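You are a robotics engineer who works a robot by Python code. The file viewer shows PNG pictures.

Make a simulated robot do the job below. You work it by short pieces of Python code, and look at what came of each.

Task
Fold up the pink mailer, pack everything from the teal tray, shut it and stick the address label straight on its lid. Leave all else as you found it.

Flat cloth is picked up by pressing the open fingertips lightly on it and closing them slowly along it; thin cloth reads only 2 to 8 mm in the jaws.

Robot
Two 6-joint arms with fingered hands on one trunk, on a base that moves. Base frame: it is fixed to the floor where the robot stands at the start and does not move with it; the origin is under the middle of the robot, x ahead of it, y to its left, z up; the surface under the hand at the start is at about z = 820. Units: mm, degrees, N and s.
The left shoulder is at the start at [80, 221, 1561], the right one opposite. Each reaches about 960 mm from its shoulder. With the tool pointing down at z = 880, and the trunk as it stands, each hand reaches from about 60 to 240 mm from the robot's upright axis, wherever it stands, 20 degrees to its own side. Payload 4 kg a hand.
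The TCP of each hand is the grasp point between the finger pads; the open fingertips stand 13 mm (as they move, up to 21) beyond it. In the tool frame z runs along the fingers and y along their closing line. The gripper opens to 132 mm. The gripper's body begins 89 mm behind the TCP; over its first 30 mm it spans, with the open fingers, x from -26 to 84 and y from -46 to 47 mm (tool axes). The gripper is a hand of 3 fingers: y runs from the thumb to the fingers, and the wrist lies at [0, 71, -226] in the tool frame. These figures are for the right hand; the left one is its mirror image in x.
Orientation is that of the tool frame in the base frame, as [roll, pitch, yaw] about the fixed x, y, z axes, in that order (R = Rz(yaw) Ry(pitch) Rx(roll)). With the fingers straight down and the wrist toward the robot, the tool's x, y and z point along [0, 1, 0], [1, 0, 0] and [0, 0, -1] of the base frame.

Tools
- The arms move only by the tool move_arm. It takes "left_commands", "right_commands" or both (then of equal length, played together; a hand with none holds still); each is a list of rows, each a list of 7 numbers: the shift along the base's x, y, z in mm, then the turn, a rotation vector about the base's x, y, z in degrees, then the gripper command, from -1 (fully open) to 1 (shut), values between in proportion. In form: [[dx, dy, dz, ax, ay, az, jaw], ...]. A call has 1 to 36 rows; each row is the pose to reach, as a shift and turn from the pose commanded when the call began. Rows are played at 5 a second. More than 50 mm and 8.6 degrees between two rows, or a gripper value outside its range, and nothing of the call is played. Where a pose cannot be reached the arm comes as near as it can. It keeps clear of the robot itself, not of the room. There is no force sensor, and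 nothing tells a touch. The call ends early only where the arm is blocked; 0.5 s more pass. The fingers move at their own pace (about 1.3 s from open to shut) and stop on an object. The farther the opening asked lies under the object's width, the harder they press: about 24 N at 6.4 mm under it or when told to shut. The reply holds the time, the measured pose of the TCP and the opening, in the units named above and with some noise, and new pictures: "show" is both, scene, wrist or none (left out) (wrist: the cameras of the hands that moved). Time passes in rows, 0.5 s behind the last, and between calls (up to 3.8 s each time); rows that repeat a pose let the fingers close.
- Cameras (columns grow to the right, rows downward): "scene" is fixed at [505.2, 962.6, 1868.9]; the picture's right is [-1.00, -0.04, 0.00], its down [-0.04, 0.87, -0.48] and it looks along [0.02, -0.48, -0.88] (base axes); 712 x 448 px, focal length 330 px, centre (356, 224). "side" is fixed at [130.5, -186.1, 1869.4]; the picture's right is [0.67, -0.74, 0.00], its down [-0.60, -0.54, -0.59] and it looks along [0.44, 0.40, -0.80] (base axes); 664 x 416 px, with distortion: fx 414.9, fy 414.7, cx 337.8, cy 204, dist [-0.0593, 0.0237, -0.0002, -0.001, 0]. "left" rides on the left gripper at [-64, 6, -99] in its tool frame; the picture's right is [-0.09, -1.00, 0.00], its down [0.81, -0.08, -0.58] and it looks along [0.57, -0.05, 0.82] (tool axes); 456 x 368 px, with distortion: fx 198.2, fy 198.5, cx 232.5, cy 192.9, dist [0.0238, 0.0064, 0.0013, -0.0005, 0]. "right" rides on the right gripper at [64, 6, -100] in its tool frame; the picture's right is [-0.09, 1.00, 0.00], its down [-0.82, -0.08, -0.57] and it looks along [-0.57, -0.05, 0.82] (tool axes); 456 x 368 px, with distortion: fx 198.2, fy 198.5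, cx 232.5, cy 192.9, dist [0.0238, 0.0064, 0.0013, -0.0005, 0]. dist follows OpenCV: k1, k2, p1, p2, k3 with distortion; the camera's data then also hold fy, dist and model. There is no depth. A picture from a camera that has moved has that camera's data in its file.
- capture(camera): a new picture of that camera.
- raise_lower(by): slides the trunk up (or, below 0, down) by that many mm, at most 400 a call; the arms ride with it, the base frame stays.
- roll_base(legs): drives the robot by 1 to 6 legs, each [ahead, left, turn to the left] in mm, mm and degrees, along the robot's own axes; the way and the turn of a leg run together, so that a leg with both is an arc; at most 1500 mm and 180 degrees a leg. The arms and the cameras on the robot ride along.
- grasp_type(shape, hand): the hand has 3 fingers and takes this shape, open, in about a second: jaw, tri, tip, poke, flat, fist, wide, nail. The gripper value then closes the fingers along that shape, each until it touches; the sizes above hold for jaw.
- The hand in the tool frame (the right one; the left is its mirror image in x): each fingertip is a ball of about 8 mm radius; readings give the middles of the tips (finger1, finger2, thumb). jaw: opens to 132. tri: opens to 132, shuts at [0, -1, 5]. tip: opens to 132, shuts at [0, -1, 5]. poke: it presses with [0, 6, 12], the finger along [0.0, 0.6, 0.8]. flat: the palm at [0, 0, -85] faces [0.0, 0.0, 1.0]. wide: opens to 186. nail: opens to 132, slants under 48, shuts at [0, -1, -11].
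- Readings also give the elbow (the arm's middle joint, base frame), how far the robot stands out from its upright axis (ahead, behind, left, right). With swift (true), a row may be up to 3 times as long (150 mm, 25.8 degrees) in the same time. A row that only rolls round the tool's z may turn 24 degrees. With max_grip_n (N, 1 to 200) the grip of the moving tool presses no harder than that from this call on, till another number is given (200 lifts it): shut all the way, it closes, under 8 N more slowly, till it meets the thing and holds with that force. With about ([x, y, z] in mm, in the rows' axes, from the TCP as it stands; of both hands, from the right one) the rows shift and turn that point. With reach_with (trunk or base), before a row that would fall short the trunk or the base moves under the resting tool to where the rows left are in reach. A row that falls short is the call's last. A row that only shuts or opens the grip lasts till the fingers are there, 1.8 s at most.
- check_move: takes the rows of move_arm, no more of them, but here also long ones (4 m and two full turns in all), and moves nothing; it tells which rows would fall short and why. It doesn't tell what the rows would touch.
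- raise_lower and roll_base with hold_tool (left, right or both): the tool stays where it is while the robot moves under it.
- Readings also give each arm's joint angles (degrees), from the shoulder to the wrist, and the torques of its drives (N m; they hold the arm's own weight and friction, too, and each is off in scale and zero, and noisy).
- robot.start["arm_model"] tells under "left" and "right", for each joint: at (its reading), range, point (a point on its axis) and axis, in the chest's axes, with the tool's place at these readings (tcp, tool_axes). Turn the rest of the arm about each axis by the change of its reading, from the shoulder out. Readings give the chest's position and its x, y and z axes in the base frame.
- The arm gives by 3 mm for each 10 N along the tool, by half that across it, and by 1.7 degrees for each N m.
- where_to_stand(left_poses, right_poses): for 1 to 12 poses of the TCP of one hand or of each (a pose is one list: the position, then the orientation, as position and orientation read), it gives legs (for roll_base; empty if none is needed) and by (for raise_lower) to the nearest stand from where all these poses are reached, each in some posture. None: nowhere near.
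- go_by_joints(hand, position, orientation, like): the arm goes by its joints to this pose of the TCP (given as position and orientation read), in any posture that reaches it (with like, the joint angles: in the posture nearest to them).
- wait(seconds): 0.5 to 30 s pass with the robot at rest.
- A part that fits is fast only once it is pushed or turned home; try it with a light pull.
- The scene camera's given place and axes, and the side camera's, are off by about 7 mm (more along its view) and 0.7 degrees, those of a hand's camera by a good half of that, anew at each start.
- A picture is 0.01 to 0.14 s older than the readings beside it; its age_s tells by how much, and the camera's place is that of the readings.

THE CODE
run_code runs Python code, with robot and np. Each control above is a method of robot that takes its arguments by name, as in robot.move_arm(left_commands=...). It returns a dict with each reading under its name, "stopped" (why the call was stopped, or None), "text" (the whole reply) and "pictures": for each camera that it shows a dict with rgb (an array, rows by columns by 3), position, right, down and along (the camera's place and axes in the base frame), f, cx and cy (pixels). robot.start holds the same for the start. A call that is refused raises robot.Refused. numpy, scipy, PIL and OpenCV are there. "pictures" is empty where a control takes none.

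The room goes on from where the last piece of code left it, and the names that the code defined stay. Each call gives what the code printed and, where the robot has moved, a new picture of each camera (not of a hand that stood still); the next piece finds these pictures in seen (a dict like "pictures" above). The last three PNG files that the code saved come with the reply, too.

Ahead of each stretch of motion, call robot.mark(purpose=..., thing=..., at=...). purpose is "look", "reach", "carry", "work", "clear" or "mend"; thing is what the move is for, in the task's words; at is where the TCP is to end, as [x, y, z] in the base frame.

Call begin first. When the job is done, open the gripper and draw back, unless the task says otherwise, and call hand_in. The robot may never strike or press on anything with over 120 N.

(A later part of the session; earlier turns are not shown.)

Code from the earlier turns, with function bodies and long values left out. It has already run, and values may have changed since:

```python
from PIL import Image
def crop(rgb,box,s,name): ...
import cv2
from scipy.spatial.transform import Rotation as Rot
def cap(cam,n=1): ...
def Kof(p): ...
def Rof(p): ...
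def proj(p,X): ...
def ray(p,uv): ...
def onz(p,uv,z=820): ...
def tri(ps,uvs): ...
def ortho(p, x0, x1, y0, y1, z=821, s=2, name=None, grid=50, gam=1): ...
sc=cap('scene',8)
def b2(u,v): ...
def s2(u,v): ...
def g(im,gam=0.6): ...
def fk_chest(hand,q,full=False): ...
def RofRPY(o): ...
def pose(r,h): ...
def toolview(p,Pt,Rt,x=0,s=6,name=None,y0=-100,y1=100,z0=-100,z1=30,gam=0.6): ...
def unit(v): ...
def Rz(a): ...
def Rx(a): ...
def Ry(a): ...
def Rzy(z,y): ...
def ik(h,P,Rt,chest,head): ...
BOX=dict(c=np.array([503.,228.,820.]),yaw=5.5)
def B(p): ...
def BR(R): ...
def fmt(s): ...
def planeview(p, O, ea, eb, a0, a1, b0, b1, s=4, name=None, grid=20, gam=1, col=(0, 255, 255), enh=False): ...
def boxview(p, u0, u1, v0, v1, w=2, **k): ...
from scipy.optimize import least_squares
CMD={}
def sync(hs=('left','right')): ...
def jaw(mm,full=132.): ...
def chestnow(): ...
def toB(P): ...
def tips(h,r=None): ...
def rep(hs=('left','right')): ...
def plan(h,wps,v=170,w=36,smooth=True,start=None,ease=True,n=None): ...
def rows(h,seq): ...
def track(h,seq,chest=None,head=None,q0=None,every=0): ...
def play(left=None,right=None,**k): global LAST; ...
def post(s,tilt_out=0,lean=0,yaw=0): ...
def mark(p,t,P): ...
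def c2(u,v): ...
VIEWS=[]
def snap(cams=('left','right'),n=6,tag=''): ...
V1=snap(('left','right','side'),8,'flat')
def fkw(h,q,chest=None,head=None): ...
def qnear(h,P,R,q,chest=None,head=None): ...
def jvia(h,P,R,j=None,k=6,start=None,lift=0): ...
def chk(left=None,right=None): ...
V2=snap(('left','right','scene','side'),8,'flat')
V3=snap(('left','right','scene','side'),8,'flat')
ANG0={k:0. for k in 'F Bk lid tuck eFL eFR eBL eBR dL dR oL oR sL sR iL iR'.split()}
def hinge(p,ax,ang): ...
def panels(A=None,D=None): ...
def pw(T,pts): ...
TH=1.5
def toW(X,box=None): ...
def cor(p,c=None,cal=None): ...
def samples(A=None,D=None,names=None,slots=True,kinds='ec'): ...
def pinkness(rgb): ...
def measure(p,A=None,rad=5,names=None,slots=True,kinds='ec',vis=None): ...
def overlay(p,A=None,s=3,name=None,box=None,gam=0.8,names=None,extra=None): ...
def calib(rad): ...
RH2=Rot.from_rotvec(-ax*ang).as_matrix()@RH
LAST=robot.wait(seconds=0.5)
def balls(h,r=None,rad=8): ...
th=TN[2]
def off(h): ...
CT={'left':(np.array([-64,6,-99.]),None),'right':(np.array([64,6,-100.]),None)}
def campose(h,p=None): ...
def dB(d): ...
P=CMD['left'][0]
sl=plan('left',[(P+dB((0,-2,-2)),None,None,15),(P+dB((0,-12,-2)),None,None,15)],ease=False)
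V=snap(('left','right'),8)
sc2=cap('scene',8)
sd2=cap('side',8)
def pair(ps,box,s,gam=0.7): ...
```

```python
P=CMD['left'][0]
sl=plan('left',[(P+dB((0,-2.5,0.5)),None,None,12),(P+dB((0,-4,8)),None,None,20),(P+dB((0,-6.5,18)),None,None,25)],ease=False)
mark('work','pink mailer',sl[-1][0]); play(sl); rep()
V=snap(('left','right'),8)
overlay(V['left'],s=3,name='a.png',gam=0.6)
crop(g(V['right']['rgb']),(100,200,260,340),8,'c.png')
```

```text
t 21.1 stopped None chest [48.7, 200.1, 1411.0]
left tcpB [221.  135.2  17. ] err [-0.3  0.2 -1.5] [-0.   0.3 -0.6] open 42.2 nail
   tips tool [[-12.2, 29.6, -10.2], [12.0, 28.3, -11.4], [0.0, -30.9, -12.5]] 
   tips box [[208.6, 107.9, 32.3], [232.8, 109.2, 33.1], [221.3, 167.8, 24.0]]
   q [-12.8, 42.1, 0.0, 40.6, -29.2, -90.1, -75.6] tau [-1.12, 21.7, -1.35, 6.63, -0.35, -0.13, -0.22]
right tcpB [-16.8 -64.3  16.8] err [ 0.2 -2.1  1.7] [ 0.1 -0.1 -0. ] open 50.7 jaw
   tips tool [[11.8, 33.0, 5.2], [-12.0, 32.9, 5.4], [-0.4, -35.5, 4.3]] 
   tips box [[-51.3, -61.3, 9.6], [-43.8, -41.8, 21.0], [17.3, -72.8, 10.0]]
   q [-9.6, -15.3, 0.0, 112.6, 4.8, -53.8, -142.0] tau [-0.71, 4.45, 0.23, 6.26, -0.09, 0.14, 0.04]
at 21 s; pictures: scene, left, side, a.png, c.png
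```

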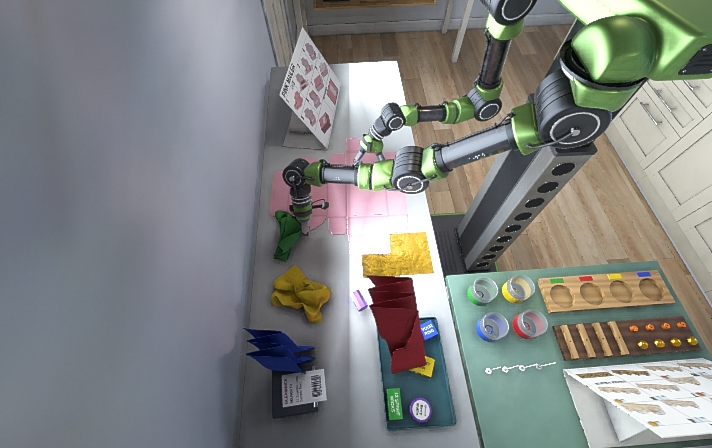

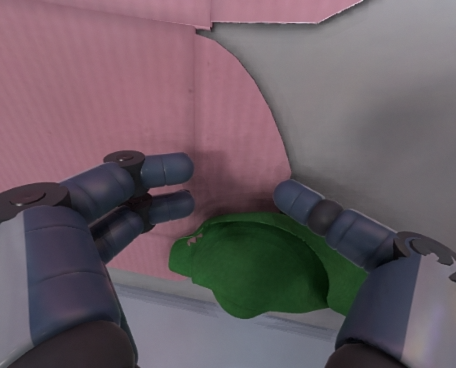

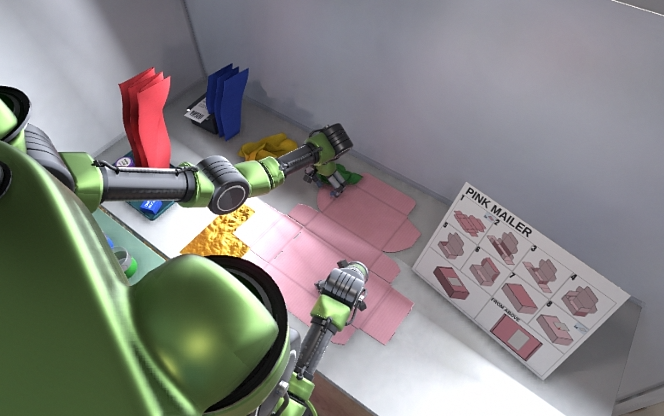

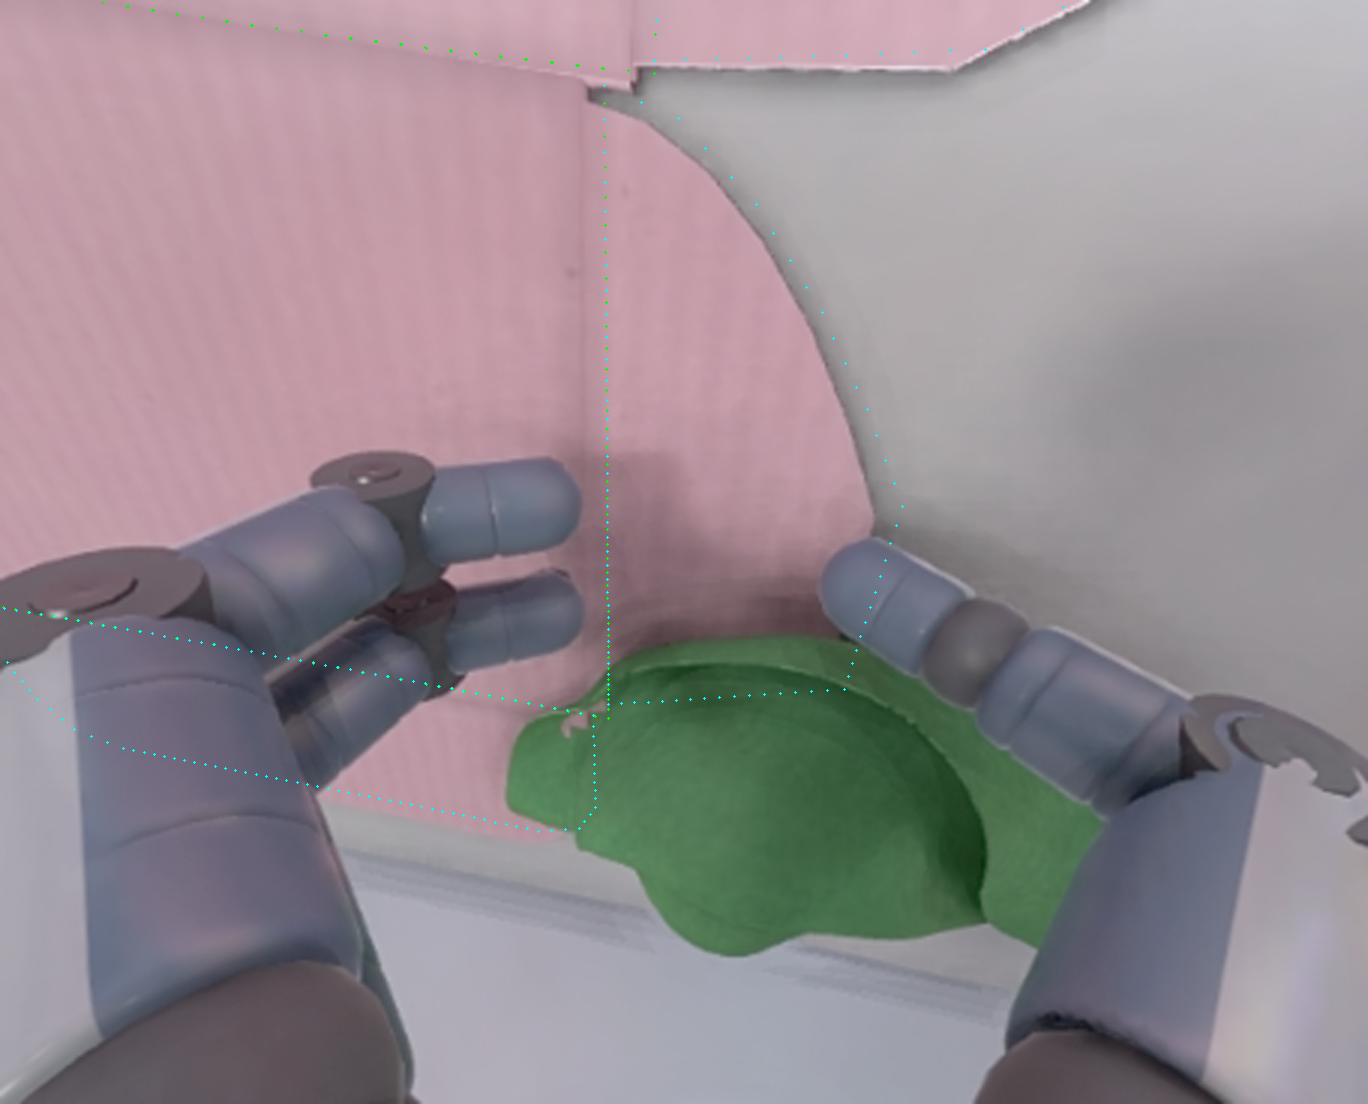

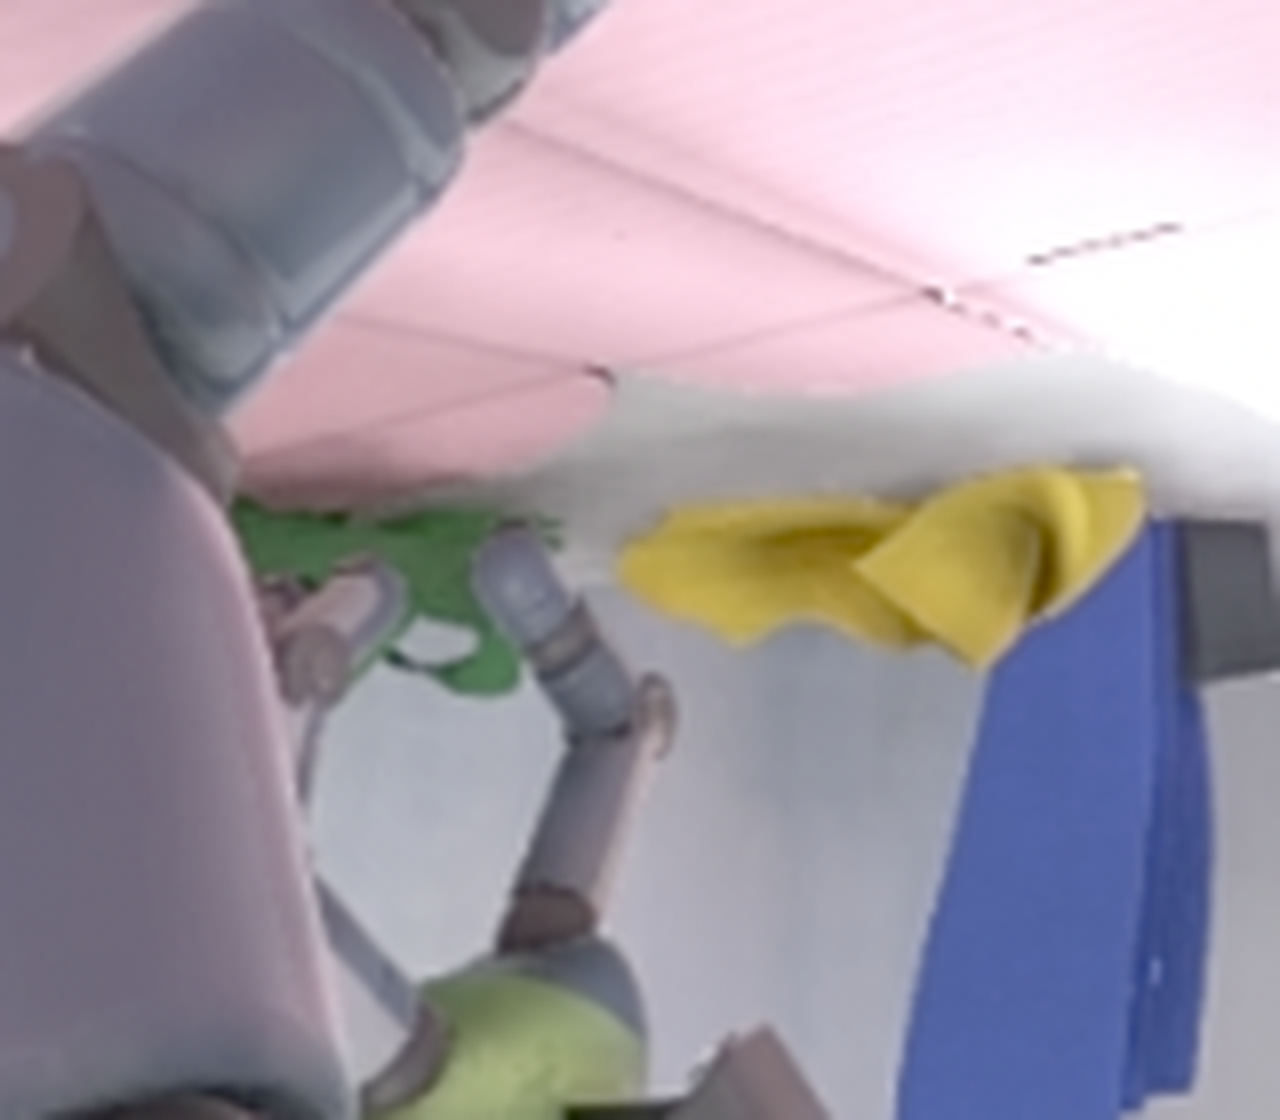

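```python
from matplotlib.path import Path as MPath
```

```text
Traceback (most recent call last):
  File "code23", line 2, in <module>
    from matplotlib.path import Path as MPath
ModuleNotFoundError: No module named 'matplotlib'
at 21 s; pictures: none, as the robot has not moved
```

```python
ANG=dict(ANG0)
def visfun(A):
    PN=panels(A); pl=[]
    for n,(T,poly,ks) in PN.items(): pl.append((n,np.linalg.inv(T),np.array(poly,np.float32).reshape(-1,1,2)))
    def vis(q,Xw,name):
        c=toB(q['position'])-[0,0,TH]; x=toB(Xw)-[0,0,TH]
        for n,Ti,poly in pl:
            if n==name: continue
            a=Ti[:3,:3]@c+Ti[:3,3]; b=Ti[:3,:3]@x+Ti[:3,3]
            if a[2]*b[2]<0 and abs(b[2])>1.5:
                t=a[2]/(a[2]-b[2]); m=a+(b-a)*t
                if cv2.pointPolygonTest(poly,(float(m[0]),float(m[1])),True)>-1: return False
        return True
    return vis
def fit(views,free=(),rads=(8,5,3),posefree=True,names=None,kinds='ec',commit=True,prior=15,zfree=False):
    old=(dict(BOX),dict(ANG)); free=list(free); A0=dict(ANG)
    for rad in rads:
        vis=visfun(ANG)
        M=[measure(p,ANG,rad if p['cam'] in('left','right') else rad/2+1,names=names,kinds=kinds,vis=vis) for p in views]
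        c0=BOX['c'].copy(); y0=BOX['yaw']
        def un(x): return dict(c=c0+[x[0],x[1],0],yaw=y0+x[2]),{**ANG,**dict(zip(free,x[3:3+len(free)]))}
        def res(x):
            box,A=un(x); X=toW(samples(A,None,names,True,kinds)[0],box); o=[]
            for k,(p,m) in enumerate(zip(views,M)):
                dp=x[3+len(free)+3*k:6+len(free)+3*k]; q=cor(p); q['position']=q['position']+dp
                if len(m): o.append(((proj(q,X[m[:,0].astype(int)])-m[:,1:3])*m[:,3:5]).sum(1)/0.8)
                o.append(np.repeat(dp/1.2,4))
            o.append([(A[k]-A0[k])/prior for k in free]); o.append(x[:3]*(0.02 if posefree else 50))
            return np.concatenate(o)
        s=least_squares(res,np.r_[0,0,0,[ANG[k] for k in free],np.zeros(3*len(views))],loss='soft_l1'); box,A=un(s.x); BOX.update(box); ANG.update(A)
    print('fit n',[len(m) for m in M],'med %.2f'%(np.median(np.abs(s.fun))*0.8),'c',BOX['c'],'yaw %.2f'%BOX['yaw'],{k:round(ANG[k],1) for k in free})
    if not commit: BOX.update(old[0]); ANG.update(old[1])
for p in (sc2,sd2): p['cam']='scene' if p is sc2 else 'side'
print([(i,p['cam']) for i,p in enumerate(VIEWS)][-9:])
fit(VIEWS[-6:-4],['Bk','lid','dL','eBL'],commit=False)
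fit(VIEWS[-4:-2]+[sc2,sd2],['Bk','lid','dL','eBL','tuck'],commit=False)
Vs=snap(('scene','side'),8)
fit([V['left'],V['right'],Vs['scene'],Vs['side']],['Bk','lid','dL','eBL','tuck'],rads=(10,6,3),commit=False)
fit([V['left'],V['right'],Vs['scene'],Vs['side']],[],rads=(10,6,3))
```

```text
[(15, 'left'), (16, 'left'), (17, 'right'), (18, 'left'), (19, 'right'), (20, 'left'), (21, 'right'), (22, 'left'), (23, 'right')]
fit n [29, 131] med 0.27 c [504.44 224.8  824.77] yaw 6.16 {'Bk': 0.1, 'lid': -0.1, 'dL': -3.7, 'eBL': 0.3}
fit n [24, 140, 203, 397] med 0.16 c [505.01 225.27 824.77] yaw 5.88 {'Bk': 0.9, 'lid': 0.1, 'dL': -4.9, 'eBL': 0.4, 'tuck': 0.6}
fit n [38, 135, 190, 400] med 0.19 c [506.65 224.19 824.77] yaw 4.91 {'Bk': 0.3, 'lid': 0.3, 'dL': -1.7, 'eBL': 0.3, 'tuck': 0.4}
fit n [25, 127, 190, 402] med 0.16 c [506.8  224.05 824.77] yaw 4.89 {}
at 21 s; pictures: none, as the robot has not moved
```

```python
tt=np.array(LAST['right_fingertips']); mid=RH2@(np.array([11.8,33,5.2])+np.array([0.2,-34.1,4.4]))/2
Pr=CMD['right'][0]; Ph2=B((215,-5,5.5))-mid
sr=plan('right',[(Pr+dB((12,3,16)),None,None,100),(Ph2+dB((-15,-3,20)),None,None,200),(Ph2+[0,0,7],None,None,60),(Ph2,None,None,25)])
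R1=BR(post(1,22,0,90))
def Lth(p,R=None): return B(p)-(R1 if R is None else R)@th
sl=plan('left',[(Lth((223,185,15)),R1,None,60),(Lth((223,185,6.3)),R1,None,20)],w=20,n=len(sr))
track('right',sr); track('left',sl)
if chk(sl,sr):
    mark('mend','pink mailer',Lth((223,172,6.3))); play(sl,sr); rep()
    sl=plan('left',[(Lth((223,171.5,6.3)),R1,None,15)],ease=False); play(sl); rep()
V=snap(('left','right'),8)
fit([V['left'],V['right']],['Bk','dL'],commit=False)
overlay(V['left'],s=3,name='a.png',gam=0.6)
crop(g(V['right']['rgb']),(150,170,330,330),8,'c.png')
```

```text
right 12 rows, margin 30.9 max step 8.4 end [ -12.   24.   65.    3.  -45. -140.]
left 12 rows, margin 24.7 max step 1.8 end [ -7.  42.  38. -18. -83. -81.]
check: ok
t 24.0 stopped None chest [50.1, 200.3, 1411.4]
left tcpB [222.1 154.5   5.4] err [-0.6  2.1 -0.9] [ 0.  -0.3 -0.5] open 42.2 nail
   tips tool [[-12.2, 29.6, -10.2], [12.0, 28.3, -11.4], [0.0, -30.9, -12.5]] 
   tips box [[209.6, 131.0, 25.9], [233.8, 132.4, 26.7], [222.4, 187.8, 5.4]]
   q [-7.0, 40.8, 0.0, 41.3, -18.0, -83.9, -82.0] tau [-1.26, 21.11, -1.44, 6.23, -0.23, 0.13, -0.09]
right tcpB [218.4  -2.7  16. ] err [ 2.4 -0.4  3.4] [ 0.3 -0.2  0. ] open 48.9 jaw
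   tips tool [[11.8, 33.0, 5.2], [-12.0, 32.9, 5.4], [-0.6, -31.2, 4.4]] 
   tips box [[183.8, -0.3, 8.8], [190.9, 19.3, 20.2], [248.6, -9.0, 9.7]]
   q [-11.3, 22.8, 0.0, 67.6, 3.9, -46.8, -140.5] tau [-0.18, 15.01, 0.6, 5.08, -0.68, -0.06, -0.14]
t 25.5 stopped None chest [49.2, 201.4, 1410.9]
left tcpB [222.4 142.5   6.3] err [-0.3  3.6  0. ] [ 0.2 -0.3 -0.5] open 44.0 nail
   tips tool [[-12.2, 29.6, -10.2], [12.0, 28.3, -11.4], [-0.1, -32.1, -12.3]] 
   tips box [[209.8, 118.9, 26.7], [234.1, 120.4, 27.5], [222.5, 176.9, 5.8]]
   q [-8.2, 41.3, 0.0, 40.7, -18.2, -84.1, -80.7] tau [-4.99, 19.91, -1.37, 5.59, 1.15, 0.17, -0.1]
right tcpB [217.7  -3.   16.4] err [ 1.8 -0.8  3.8] [ 0.1 -0.4 -0.2] open 51.2 jaw
   tips tool [[11.8, 33.0, 5.2], [-12.0, 32.9, 5.4], [-0.3, -34.2, 4.1]] 
   tips box [[183.2, -0.6, 9.1], [190.3, 19.0, 20.5], [250.7, -10.7, 10.0]]
   q [-11.4, 22.7, 0.0, 67.9, 3.4, -46.7, -140.2] tau [-1.83, 13.84, 0.71, 5.24, -0.04, -0.06, 0.04]
fit n [45, 66] med 0.27 c [509.94 221.02 824.77] yaw 5.45 {'Bk': -0.1, 'dL': -0.7}
at 26 s; pictures: scene, right, left, side, a.png, c.png
```

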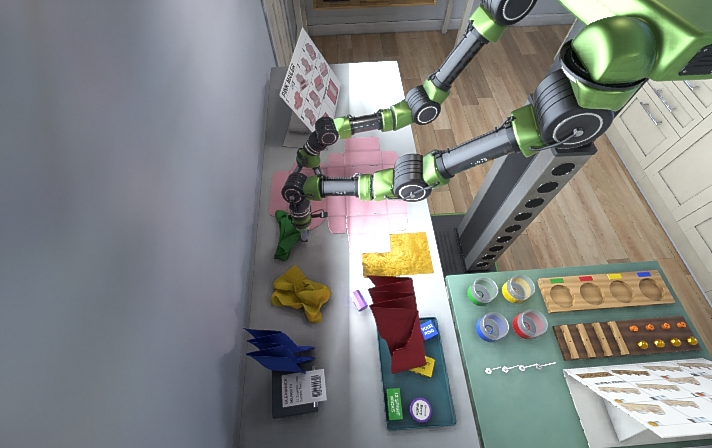

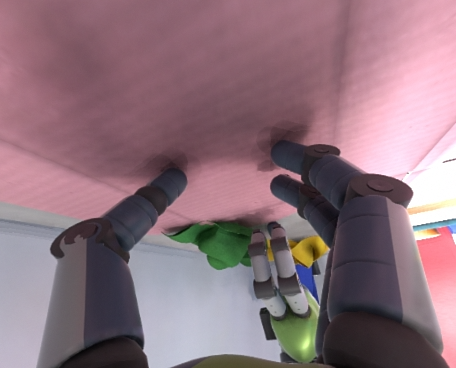

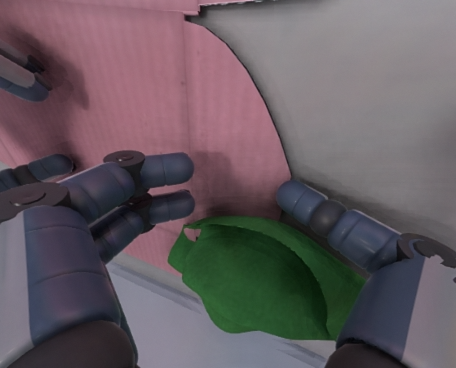

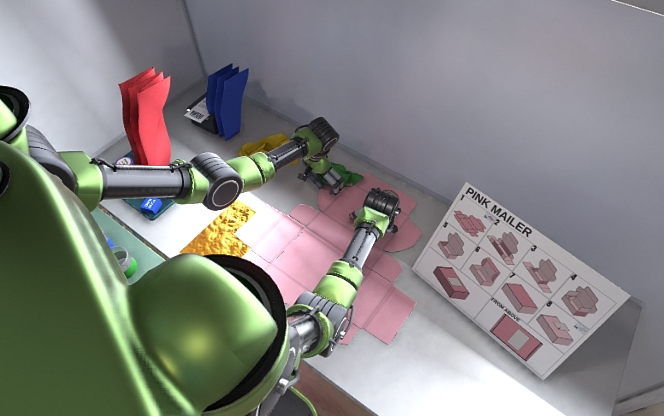

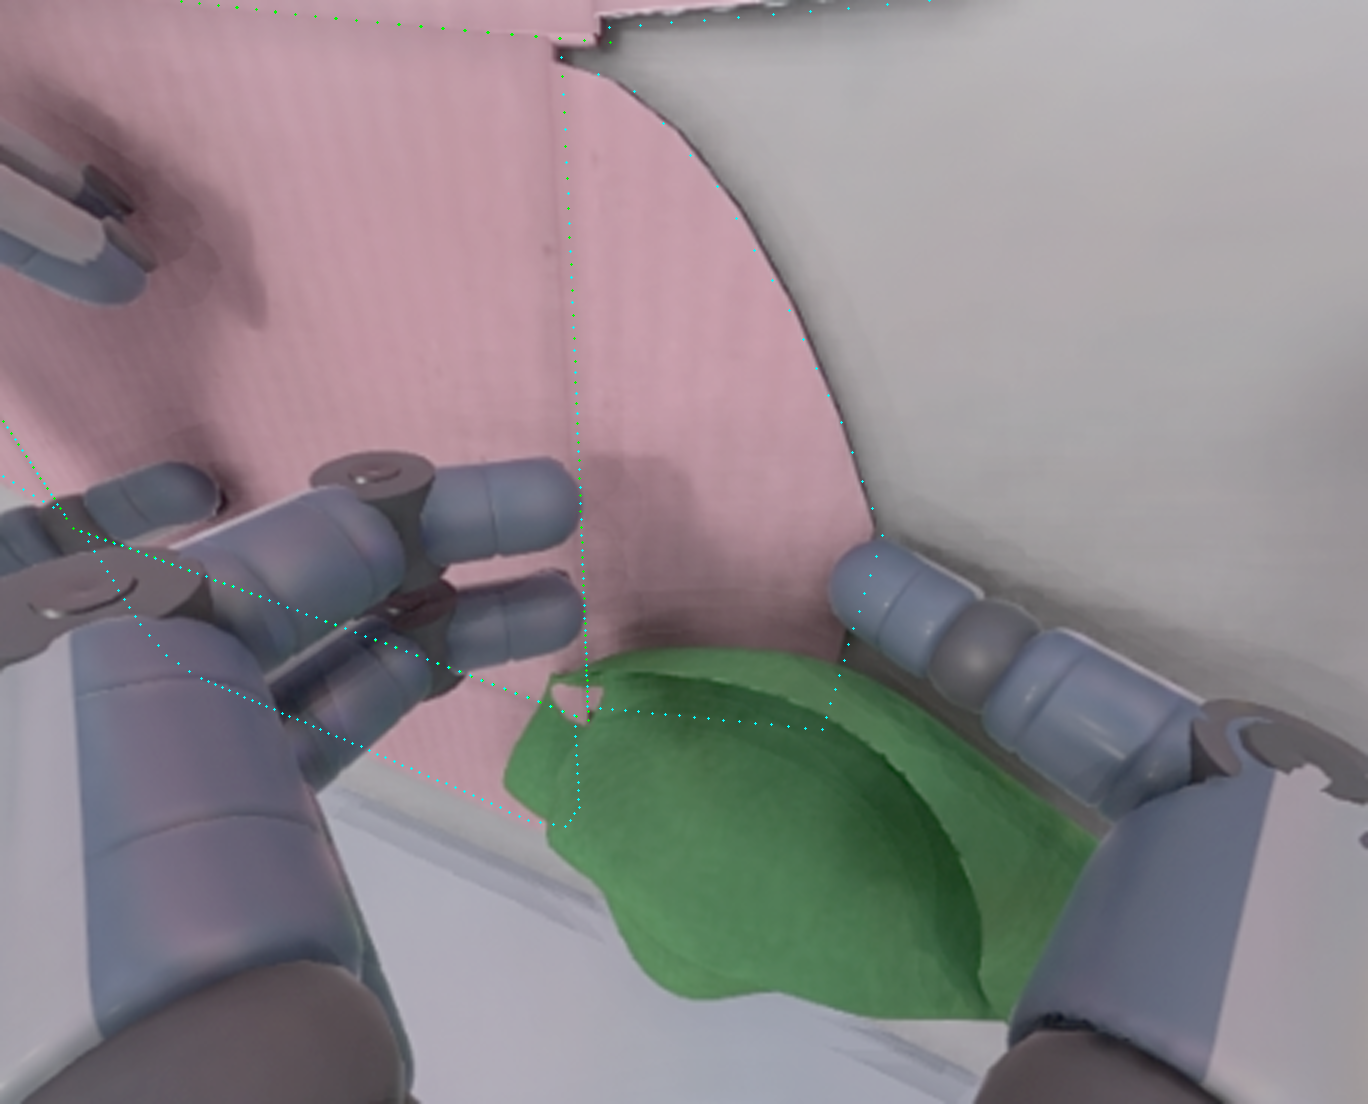

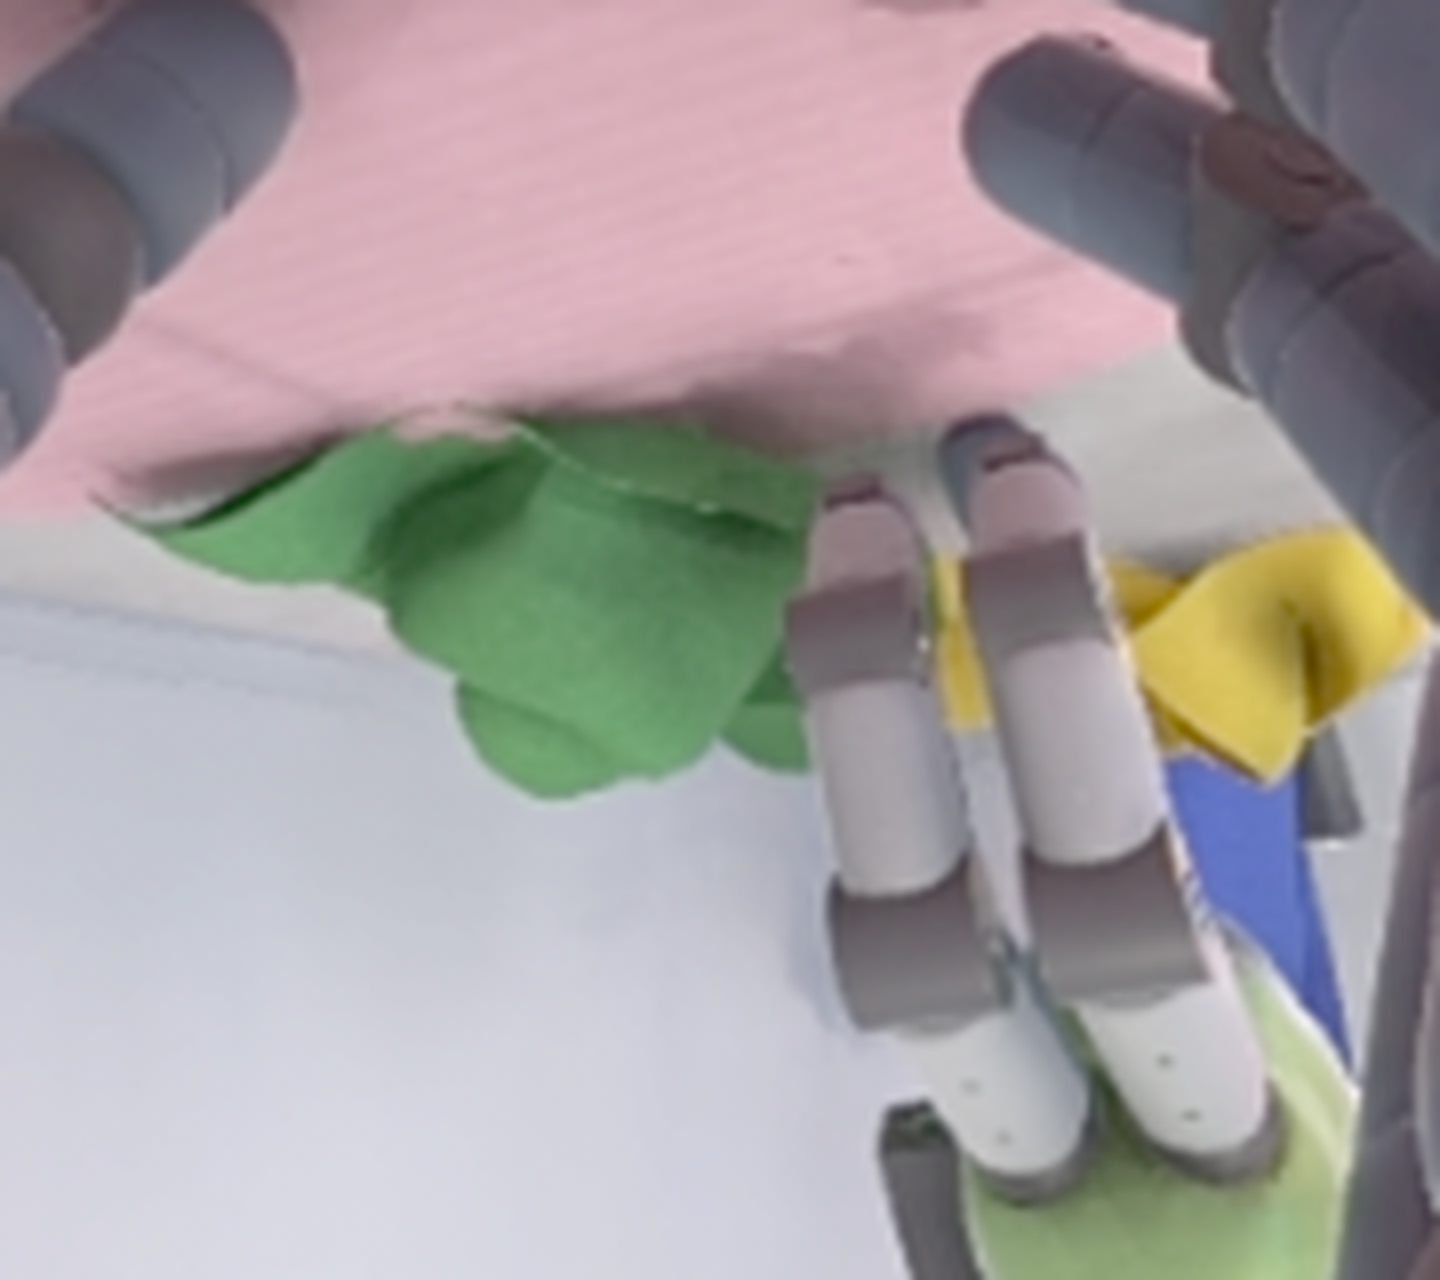

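```python
def arcpts(c,r,angs,s=1): return [(c+s*r*np.cos(np.radians(a)),r*np.sin(np.radians(a))) for a in angs]
P=CMD['left'][0]
wp=[(P+dB((0,-1,2.5)),None,None,8),(P+dB((0,-1.8,8)),None,None,15),(P+dB((0,-3.2,15)),None,None,20)]
sl=plan('left',wp,ease=False)
mark('work','pink mailer',sl[-1][0]); play(sl); rep()
V=snap(('left','right'),8)
overlay(V['left'],s=3,name='a.png',gam=0.6)
crop(g(V['right']['rgb']),(150,170,330,330),8,'c.png')
```

```text
t 27.2 stopped None chest [49.5, 202.8, 1410.8]
left tcpB [222.8 137.8  19.8] err [ 0.1  2.  -1.5] [ 0.1 -0.1 -0.4] open 42.1 nail
   tips tool [[-12.2, 29.6, -10.2], [12.0, 28.3, -11.4], [0.0, -29.9, -11.8]] 
   tips box [[210.4, 114.2, 40.3], [234.6, 115.7, 41.0], [223.0, 169.9, 19.6]]
   q [-8.5, 40.6, 0.0, 44.2, -18.1, -87.1, -81.3] tau [-4.31, 22.0, -1.55, 7.78, 1.06, 0.29, -0.19]
right tcpB [218.5  -3.   16.9] err [ 2.6 -0.7  4.3] [ 0.1 -0.5 -0.3] open 51.4 jaw
   tips tool [[11.8, 33.0, 5.2], [-12.0, 32.9, 5.4], [-0.7, -36.3, 4.2]] 
   tips box [[184.0, -0.5, 9.5], [191.2, 19.2, 20.9], [253.6, -11.0, 10.5]]
   q [-11.4, 22.7, 0.0, 67.9, 3.3, -46.7, -140.1] tau [-2.63, 13.86, 0.34, 4.51, 0.41, -0.53, 0.07]
at 27 s; pictures: scene, left, side, a.png, c.png
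```

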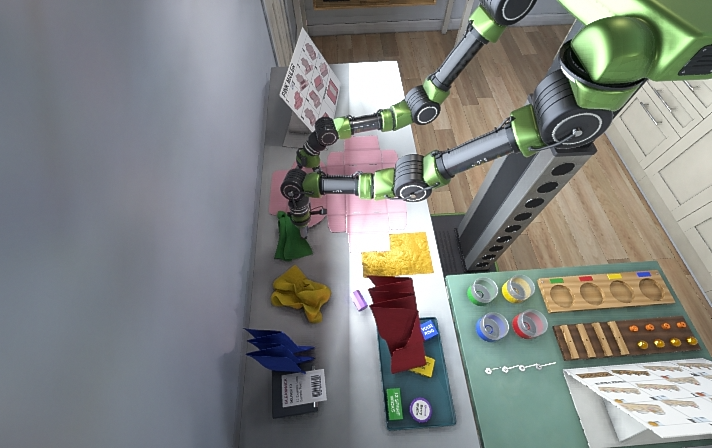

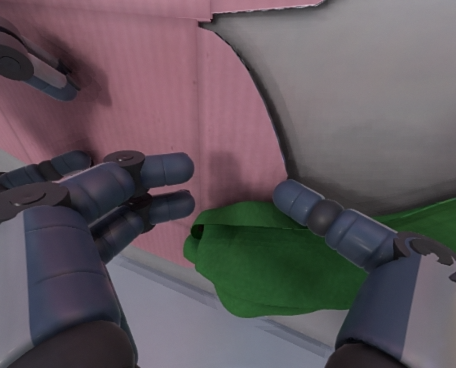

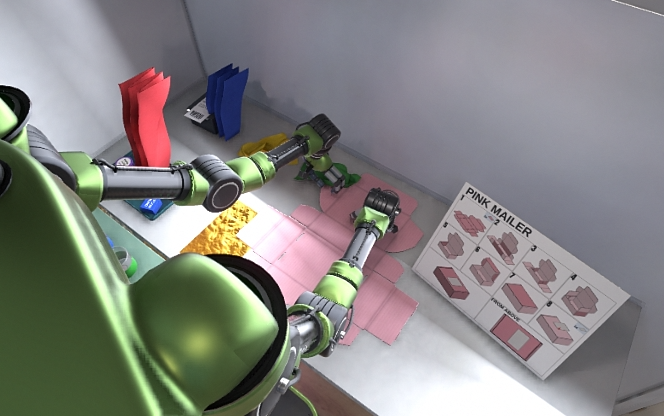

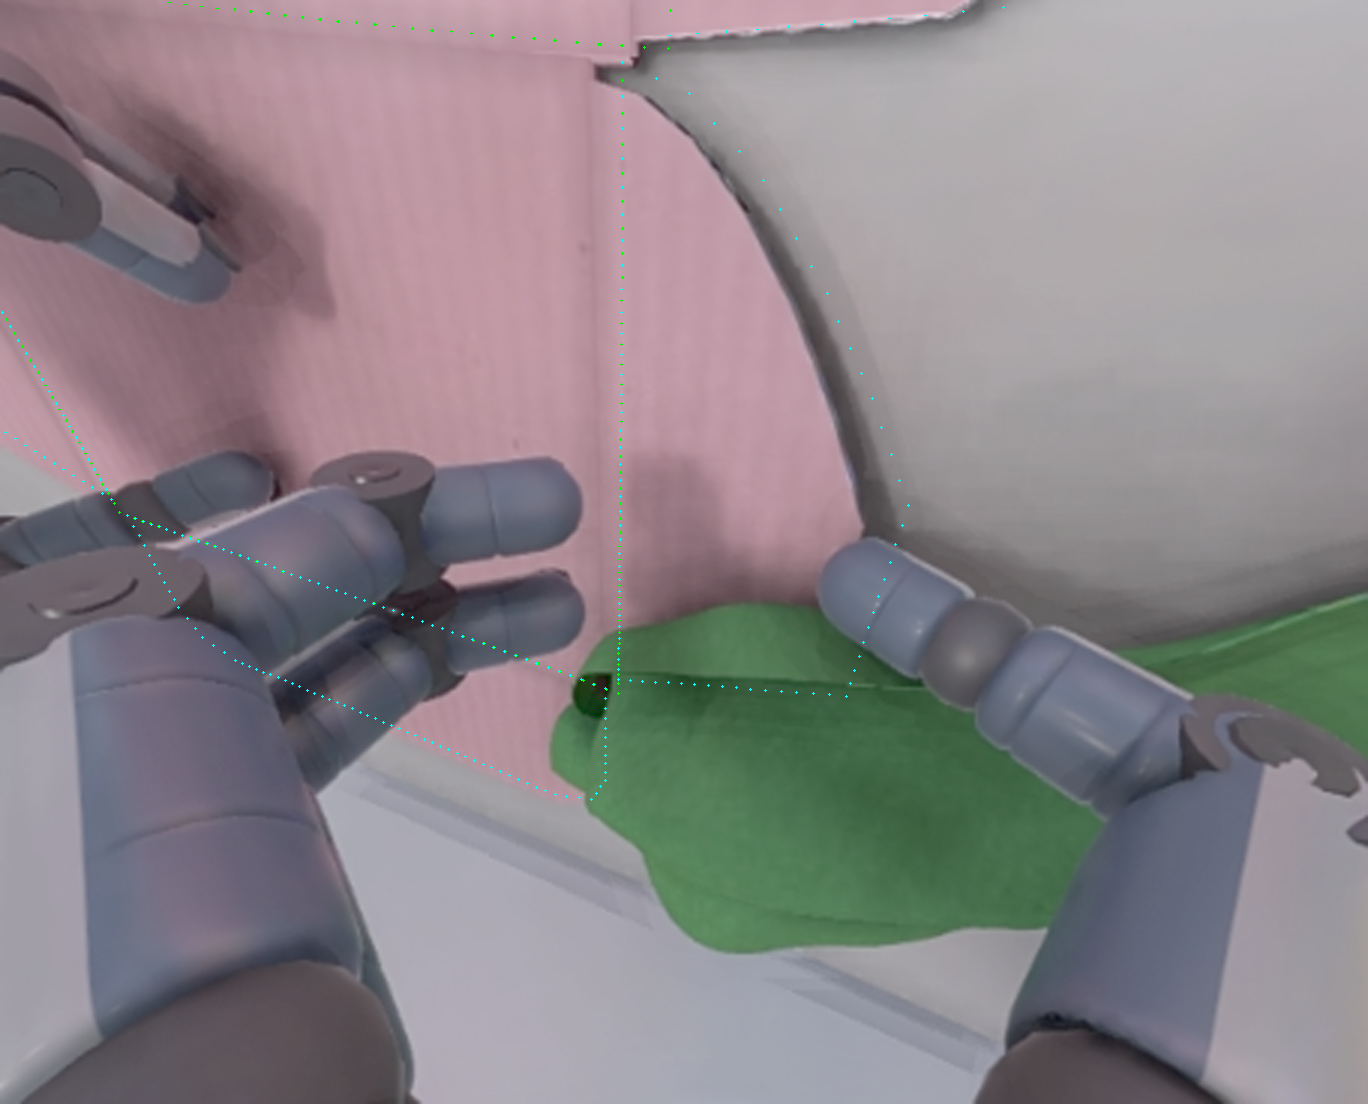

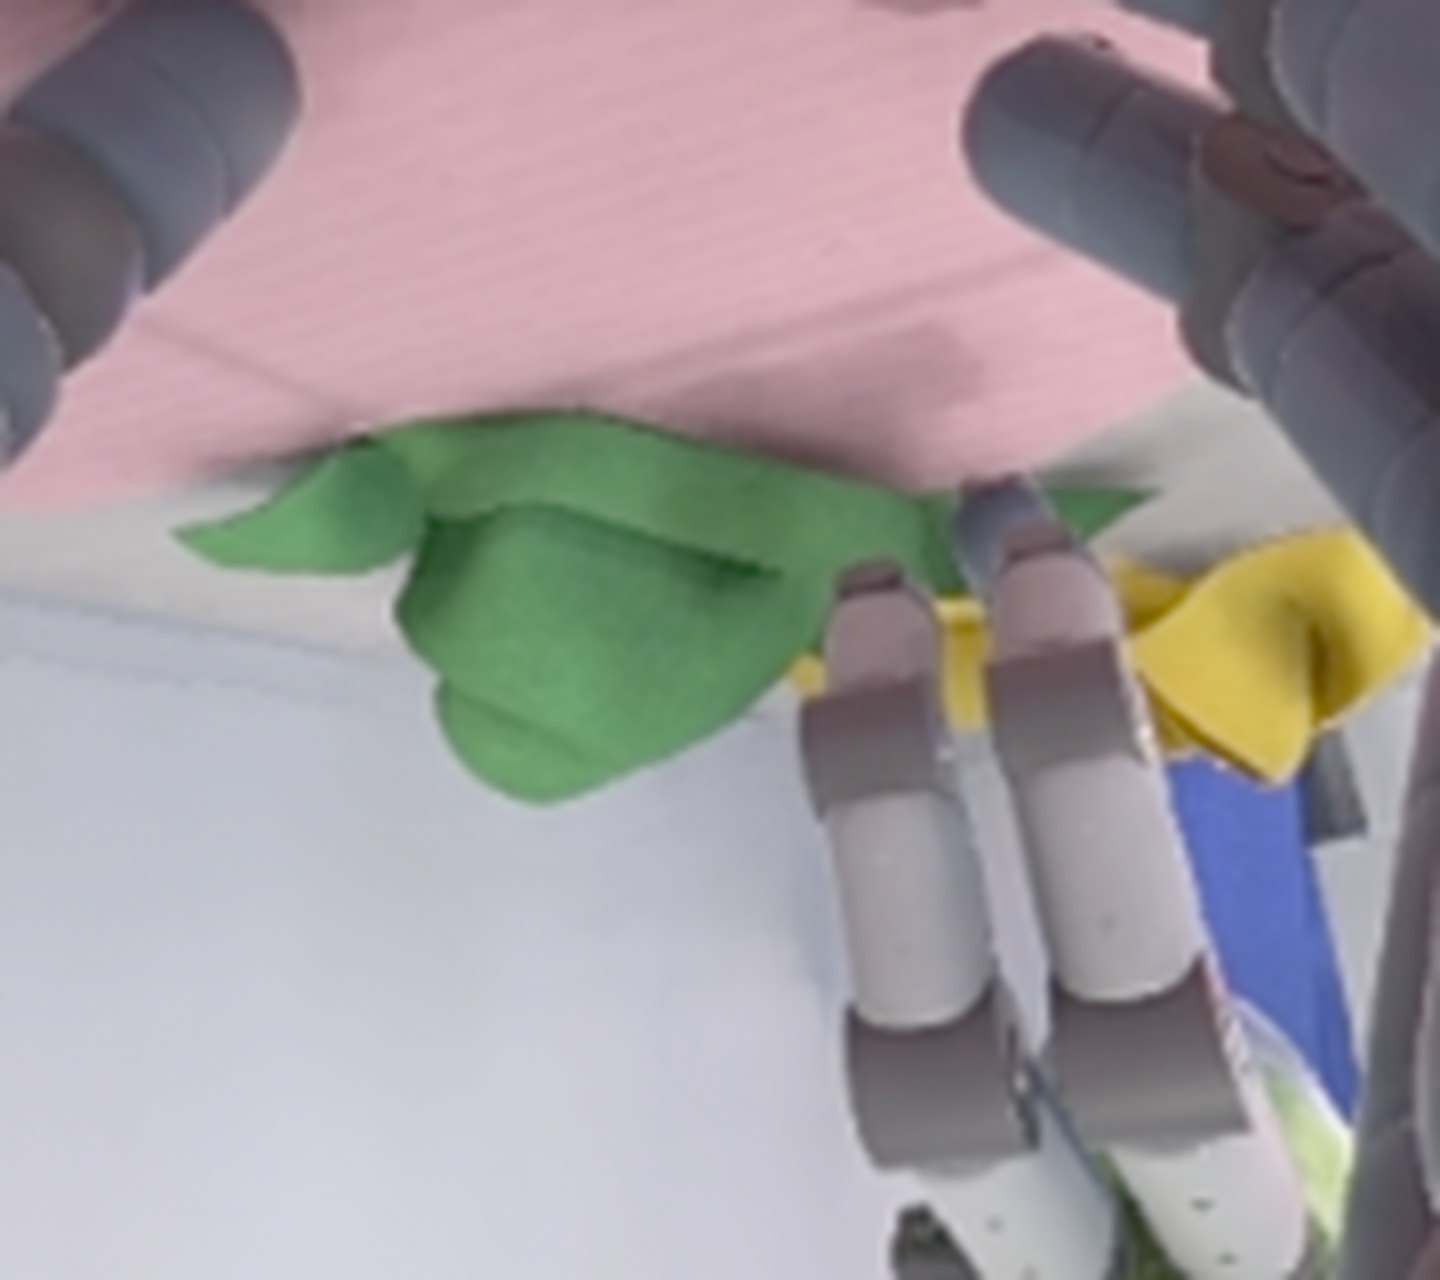

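```python
Vs=snap(('scene','side'),8); ANG['dL']=12
thW=tips('left')[2]; cmdth=CMD['left'][0]+CMD['left'][1]@th
fit([V['left'],V['right'],Vs['scene'],Vs['side']],['dL'],rads=(12,8,4,3))
print(toB(thW),toB(cmdth))
overlay(V['left'],s=3,name='a.png',gam=0.6)
Image.fromarray(pair([sc,Vs['scene']],(260,190,335,280),9)).save('b.png')
```

```text
fit n [60, 76, 276, 360] med 0.16 c [511.08 214.98 824.77] yaw 5.71 {'dL': 3.9}
[222.04 176.14  19.63] [222.05 174.53  21.3 ]
at 27 s; pictures: a.png, b.png
```

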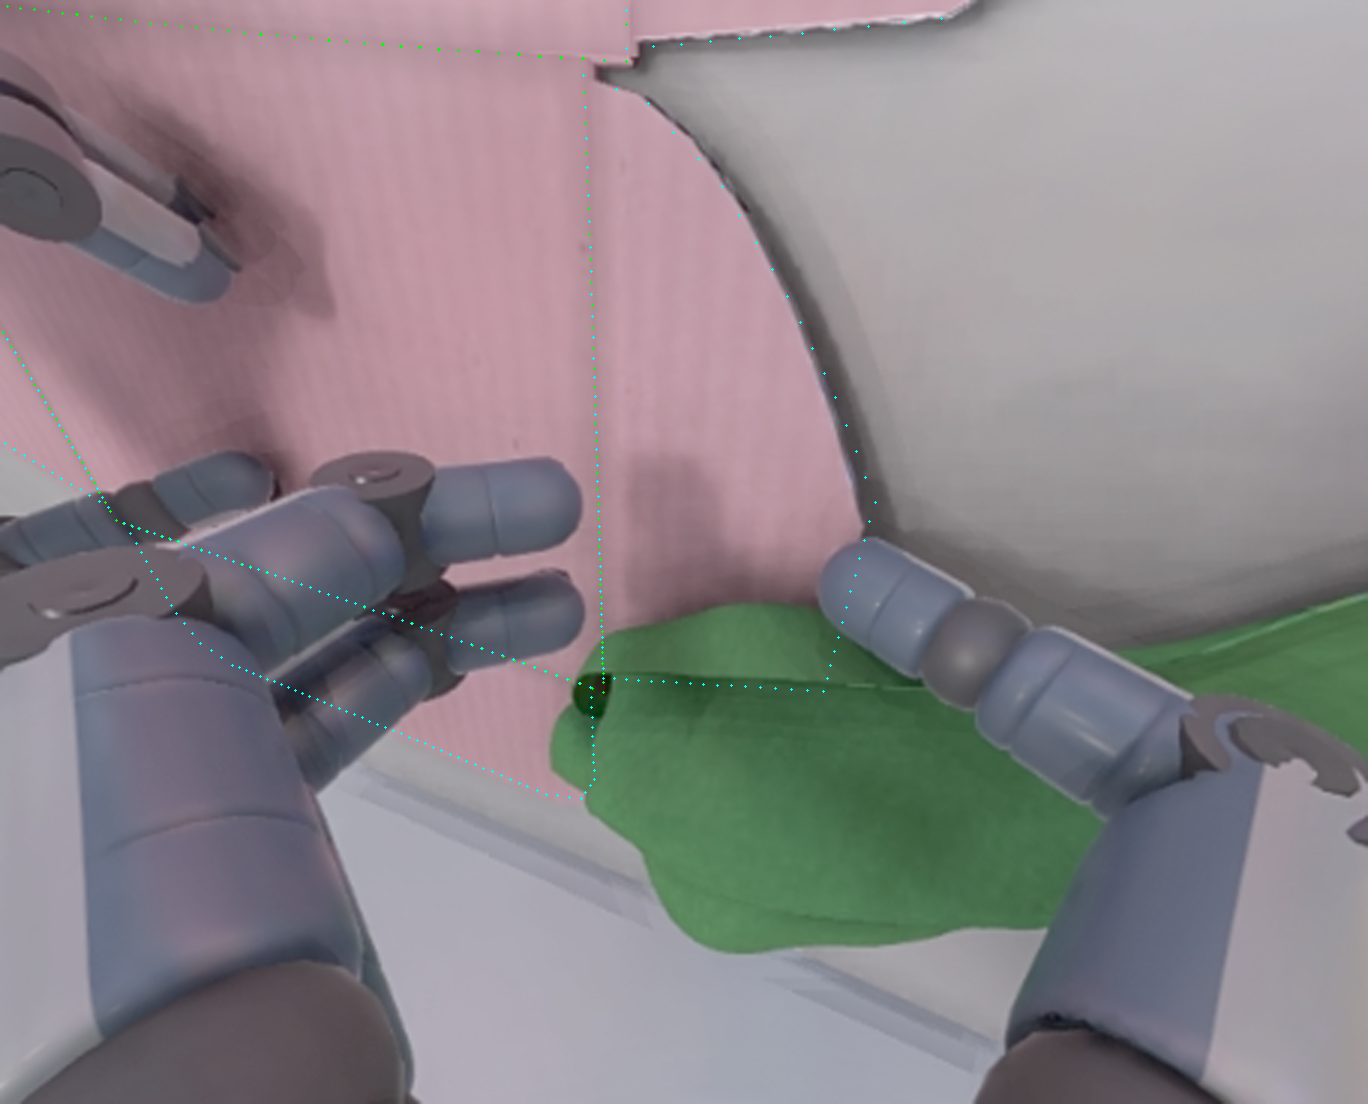

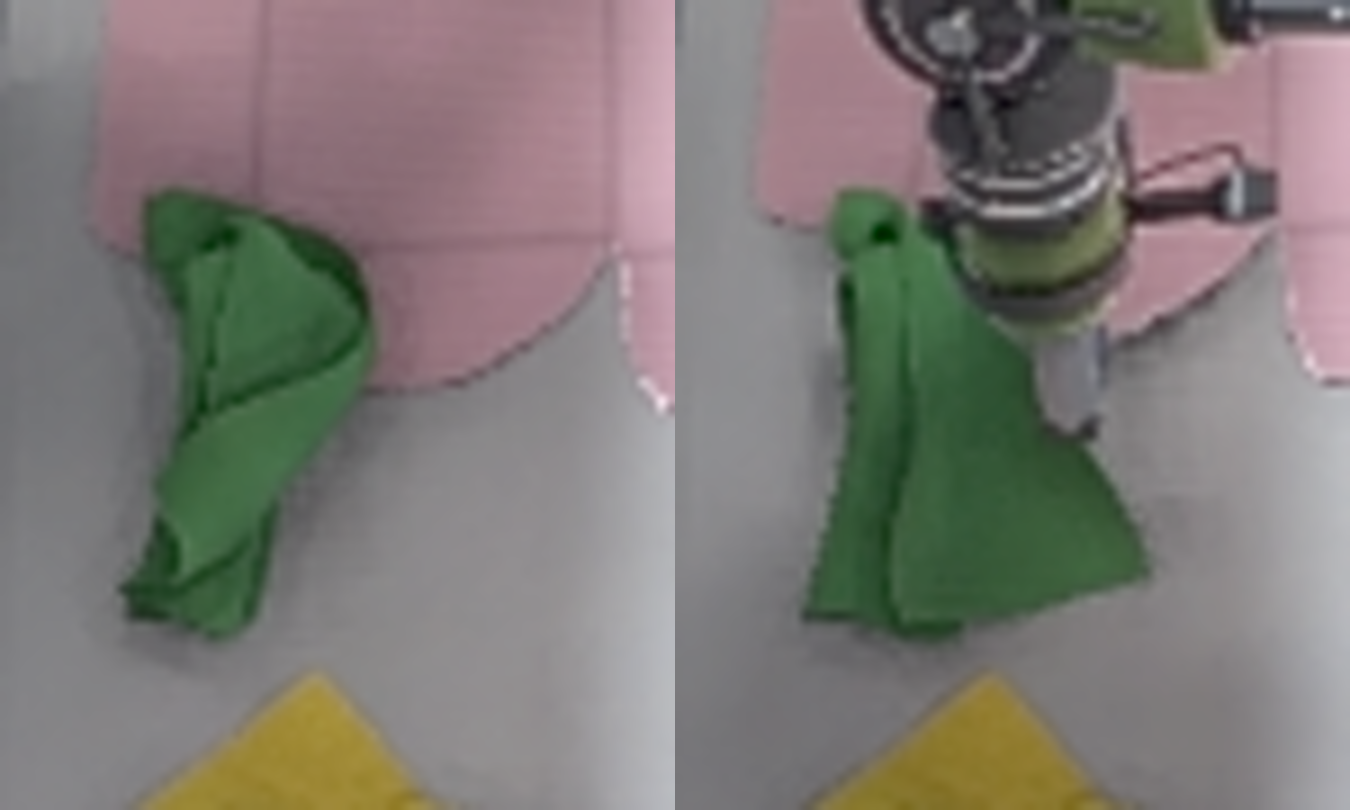

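```python
wp=[(Lth((222,109+4+62.3*np.cos(np.radians(a)),7.3+62.3*np.sin(np.radians(a)))),None,None) for a in range(18,73,6)]
sl=plan('left',wp,v=40)
mark('work','pink mailer',sl[-1][0]); play(sl); rep()
V=snap(('left','right'),8)
ANG['dL']=70
overlay(V['left'],ANG,s=3,name='a.png',gam=0.6)
overlay(V['right'],ANG,s=3,name='b.png',gam=0.7)
```

```text
t 29.9 stopped None chest [49.6, 200.2, 1409.9]
left tcpB [221.1  99.6  64.3] err [-0.1 -0.1 -2.2] [ 0.  -0.2 -0.5] open 42.4 nail
   tips tool [[-12.2, 29.6, -10.2], [12.0, 28.3, -11.4], [0.0, -29.9, -11.8]] 
   tips box [[208.3, 76.3, 84.8], [232.6, 77.4, 85.5], [221.9, 131.7, 64.1]]
   q [-12.5, 40.7, 0.0, 51.5, -17.8, -95.2, -79.9] tau [-1.69, 21.63, -1.45, 6.73, -0.12, 0.1, -0.13]
right tcpB [215.2   3.8  16.5] err [ 2.6 -0.3  3.9] [ 0.2 -0.3 -0.1] open 50.4 jaw
   tips tool [[11.8, 33.0, 5.2], [-12.0, 32.9, 5.4], [0.1, -34.0, 3.8]] 
   tips box [[180.6, 6.8, 9.2], [188.0, 26.2, 20.7], [247.7, -4.7, 10.1]]
   q [-11.4, 22.8, 0.0, 67.7, 3.6, -46.7, -140.4] tau [-1.3, 13.26, 0.68, 5.28, -0.13, -0.46, -0.05]
at 30 s; pictures: scene, left, side, a.png, b.png
```

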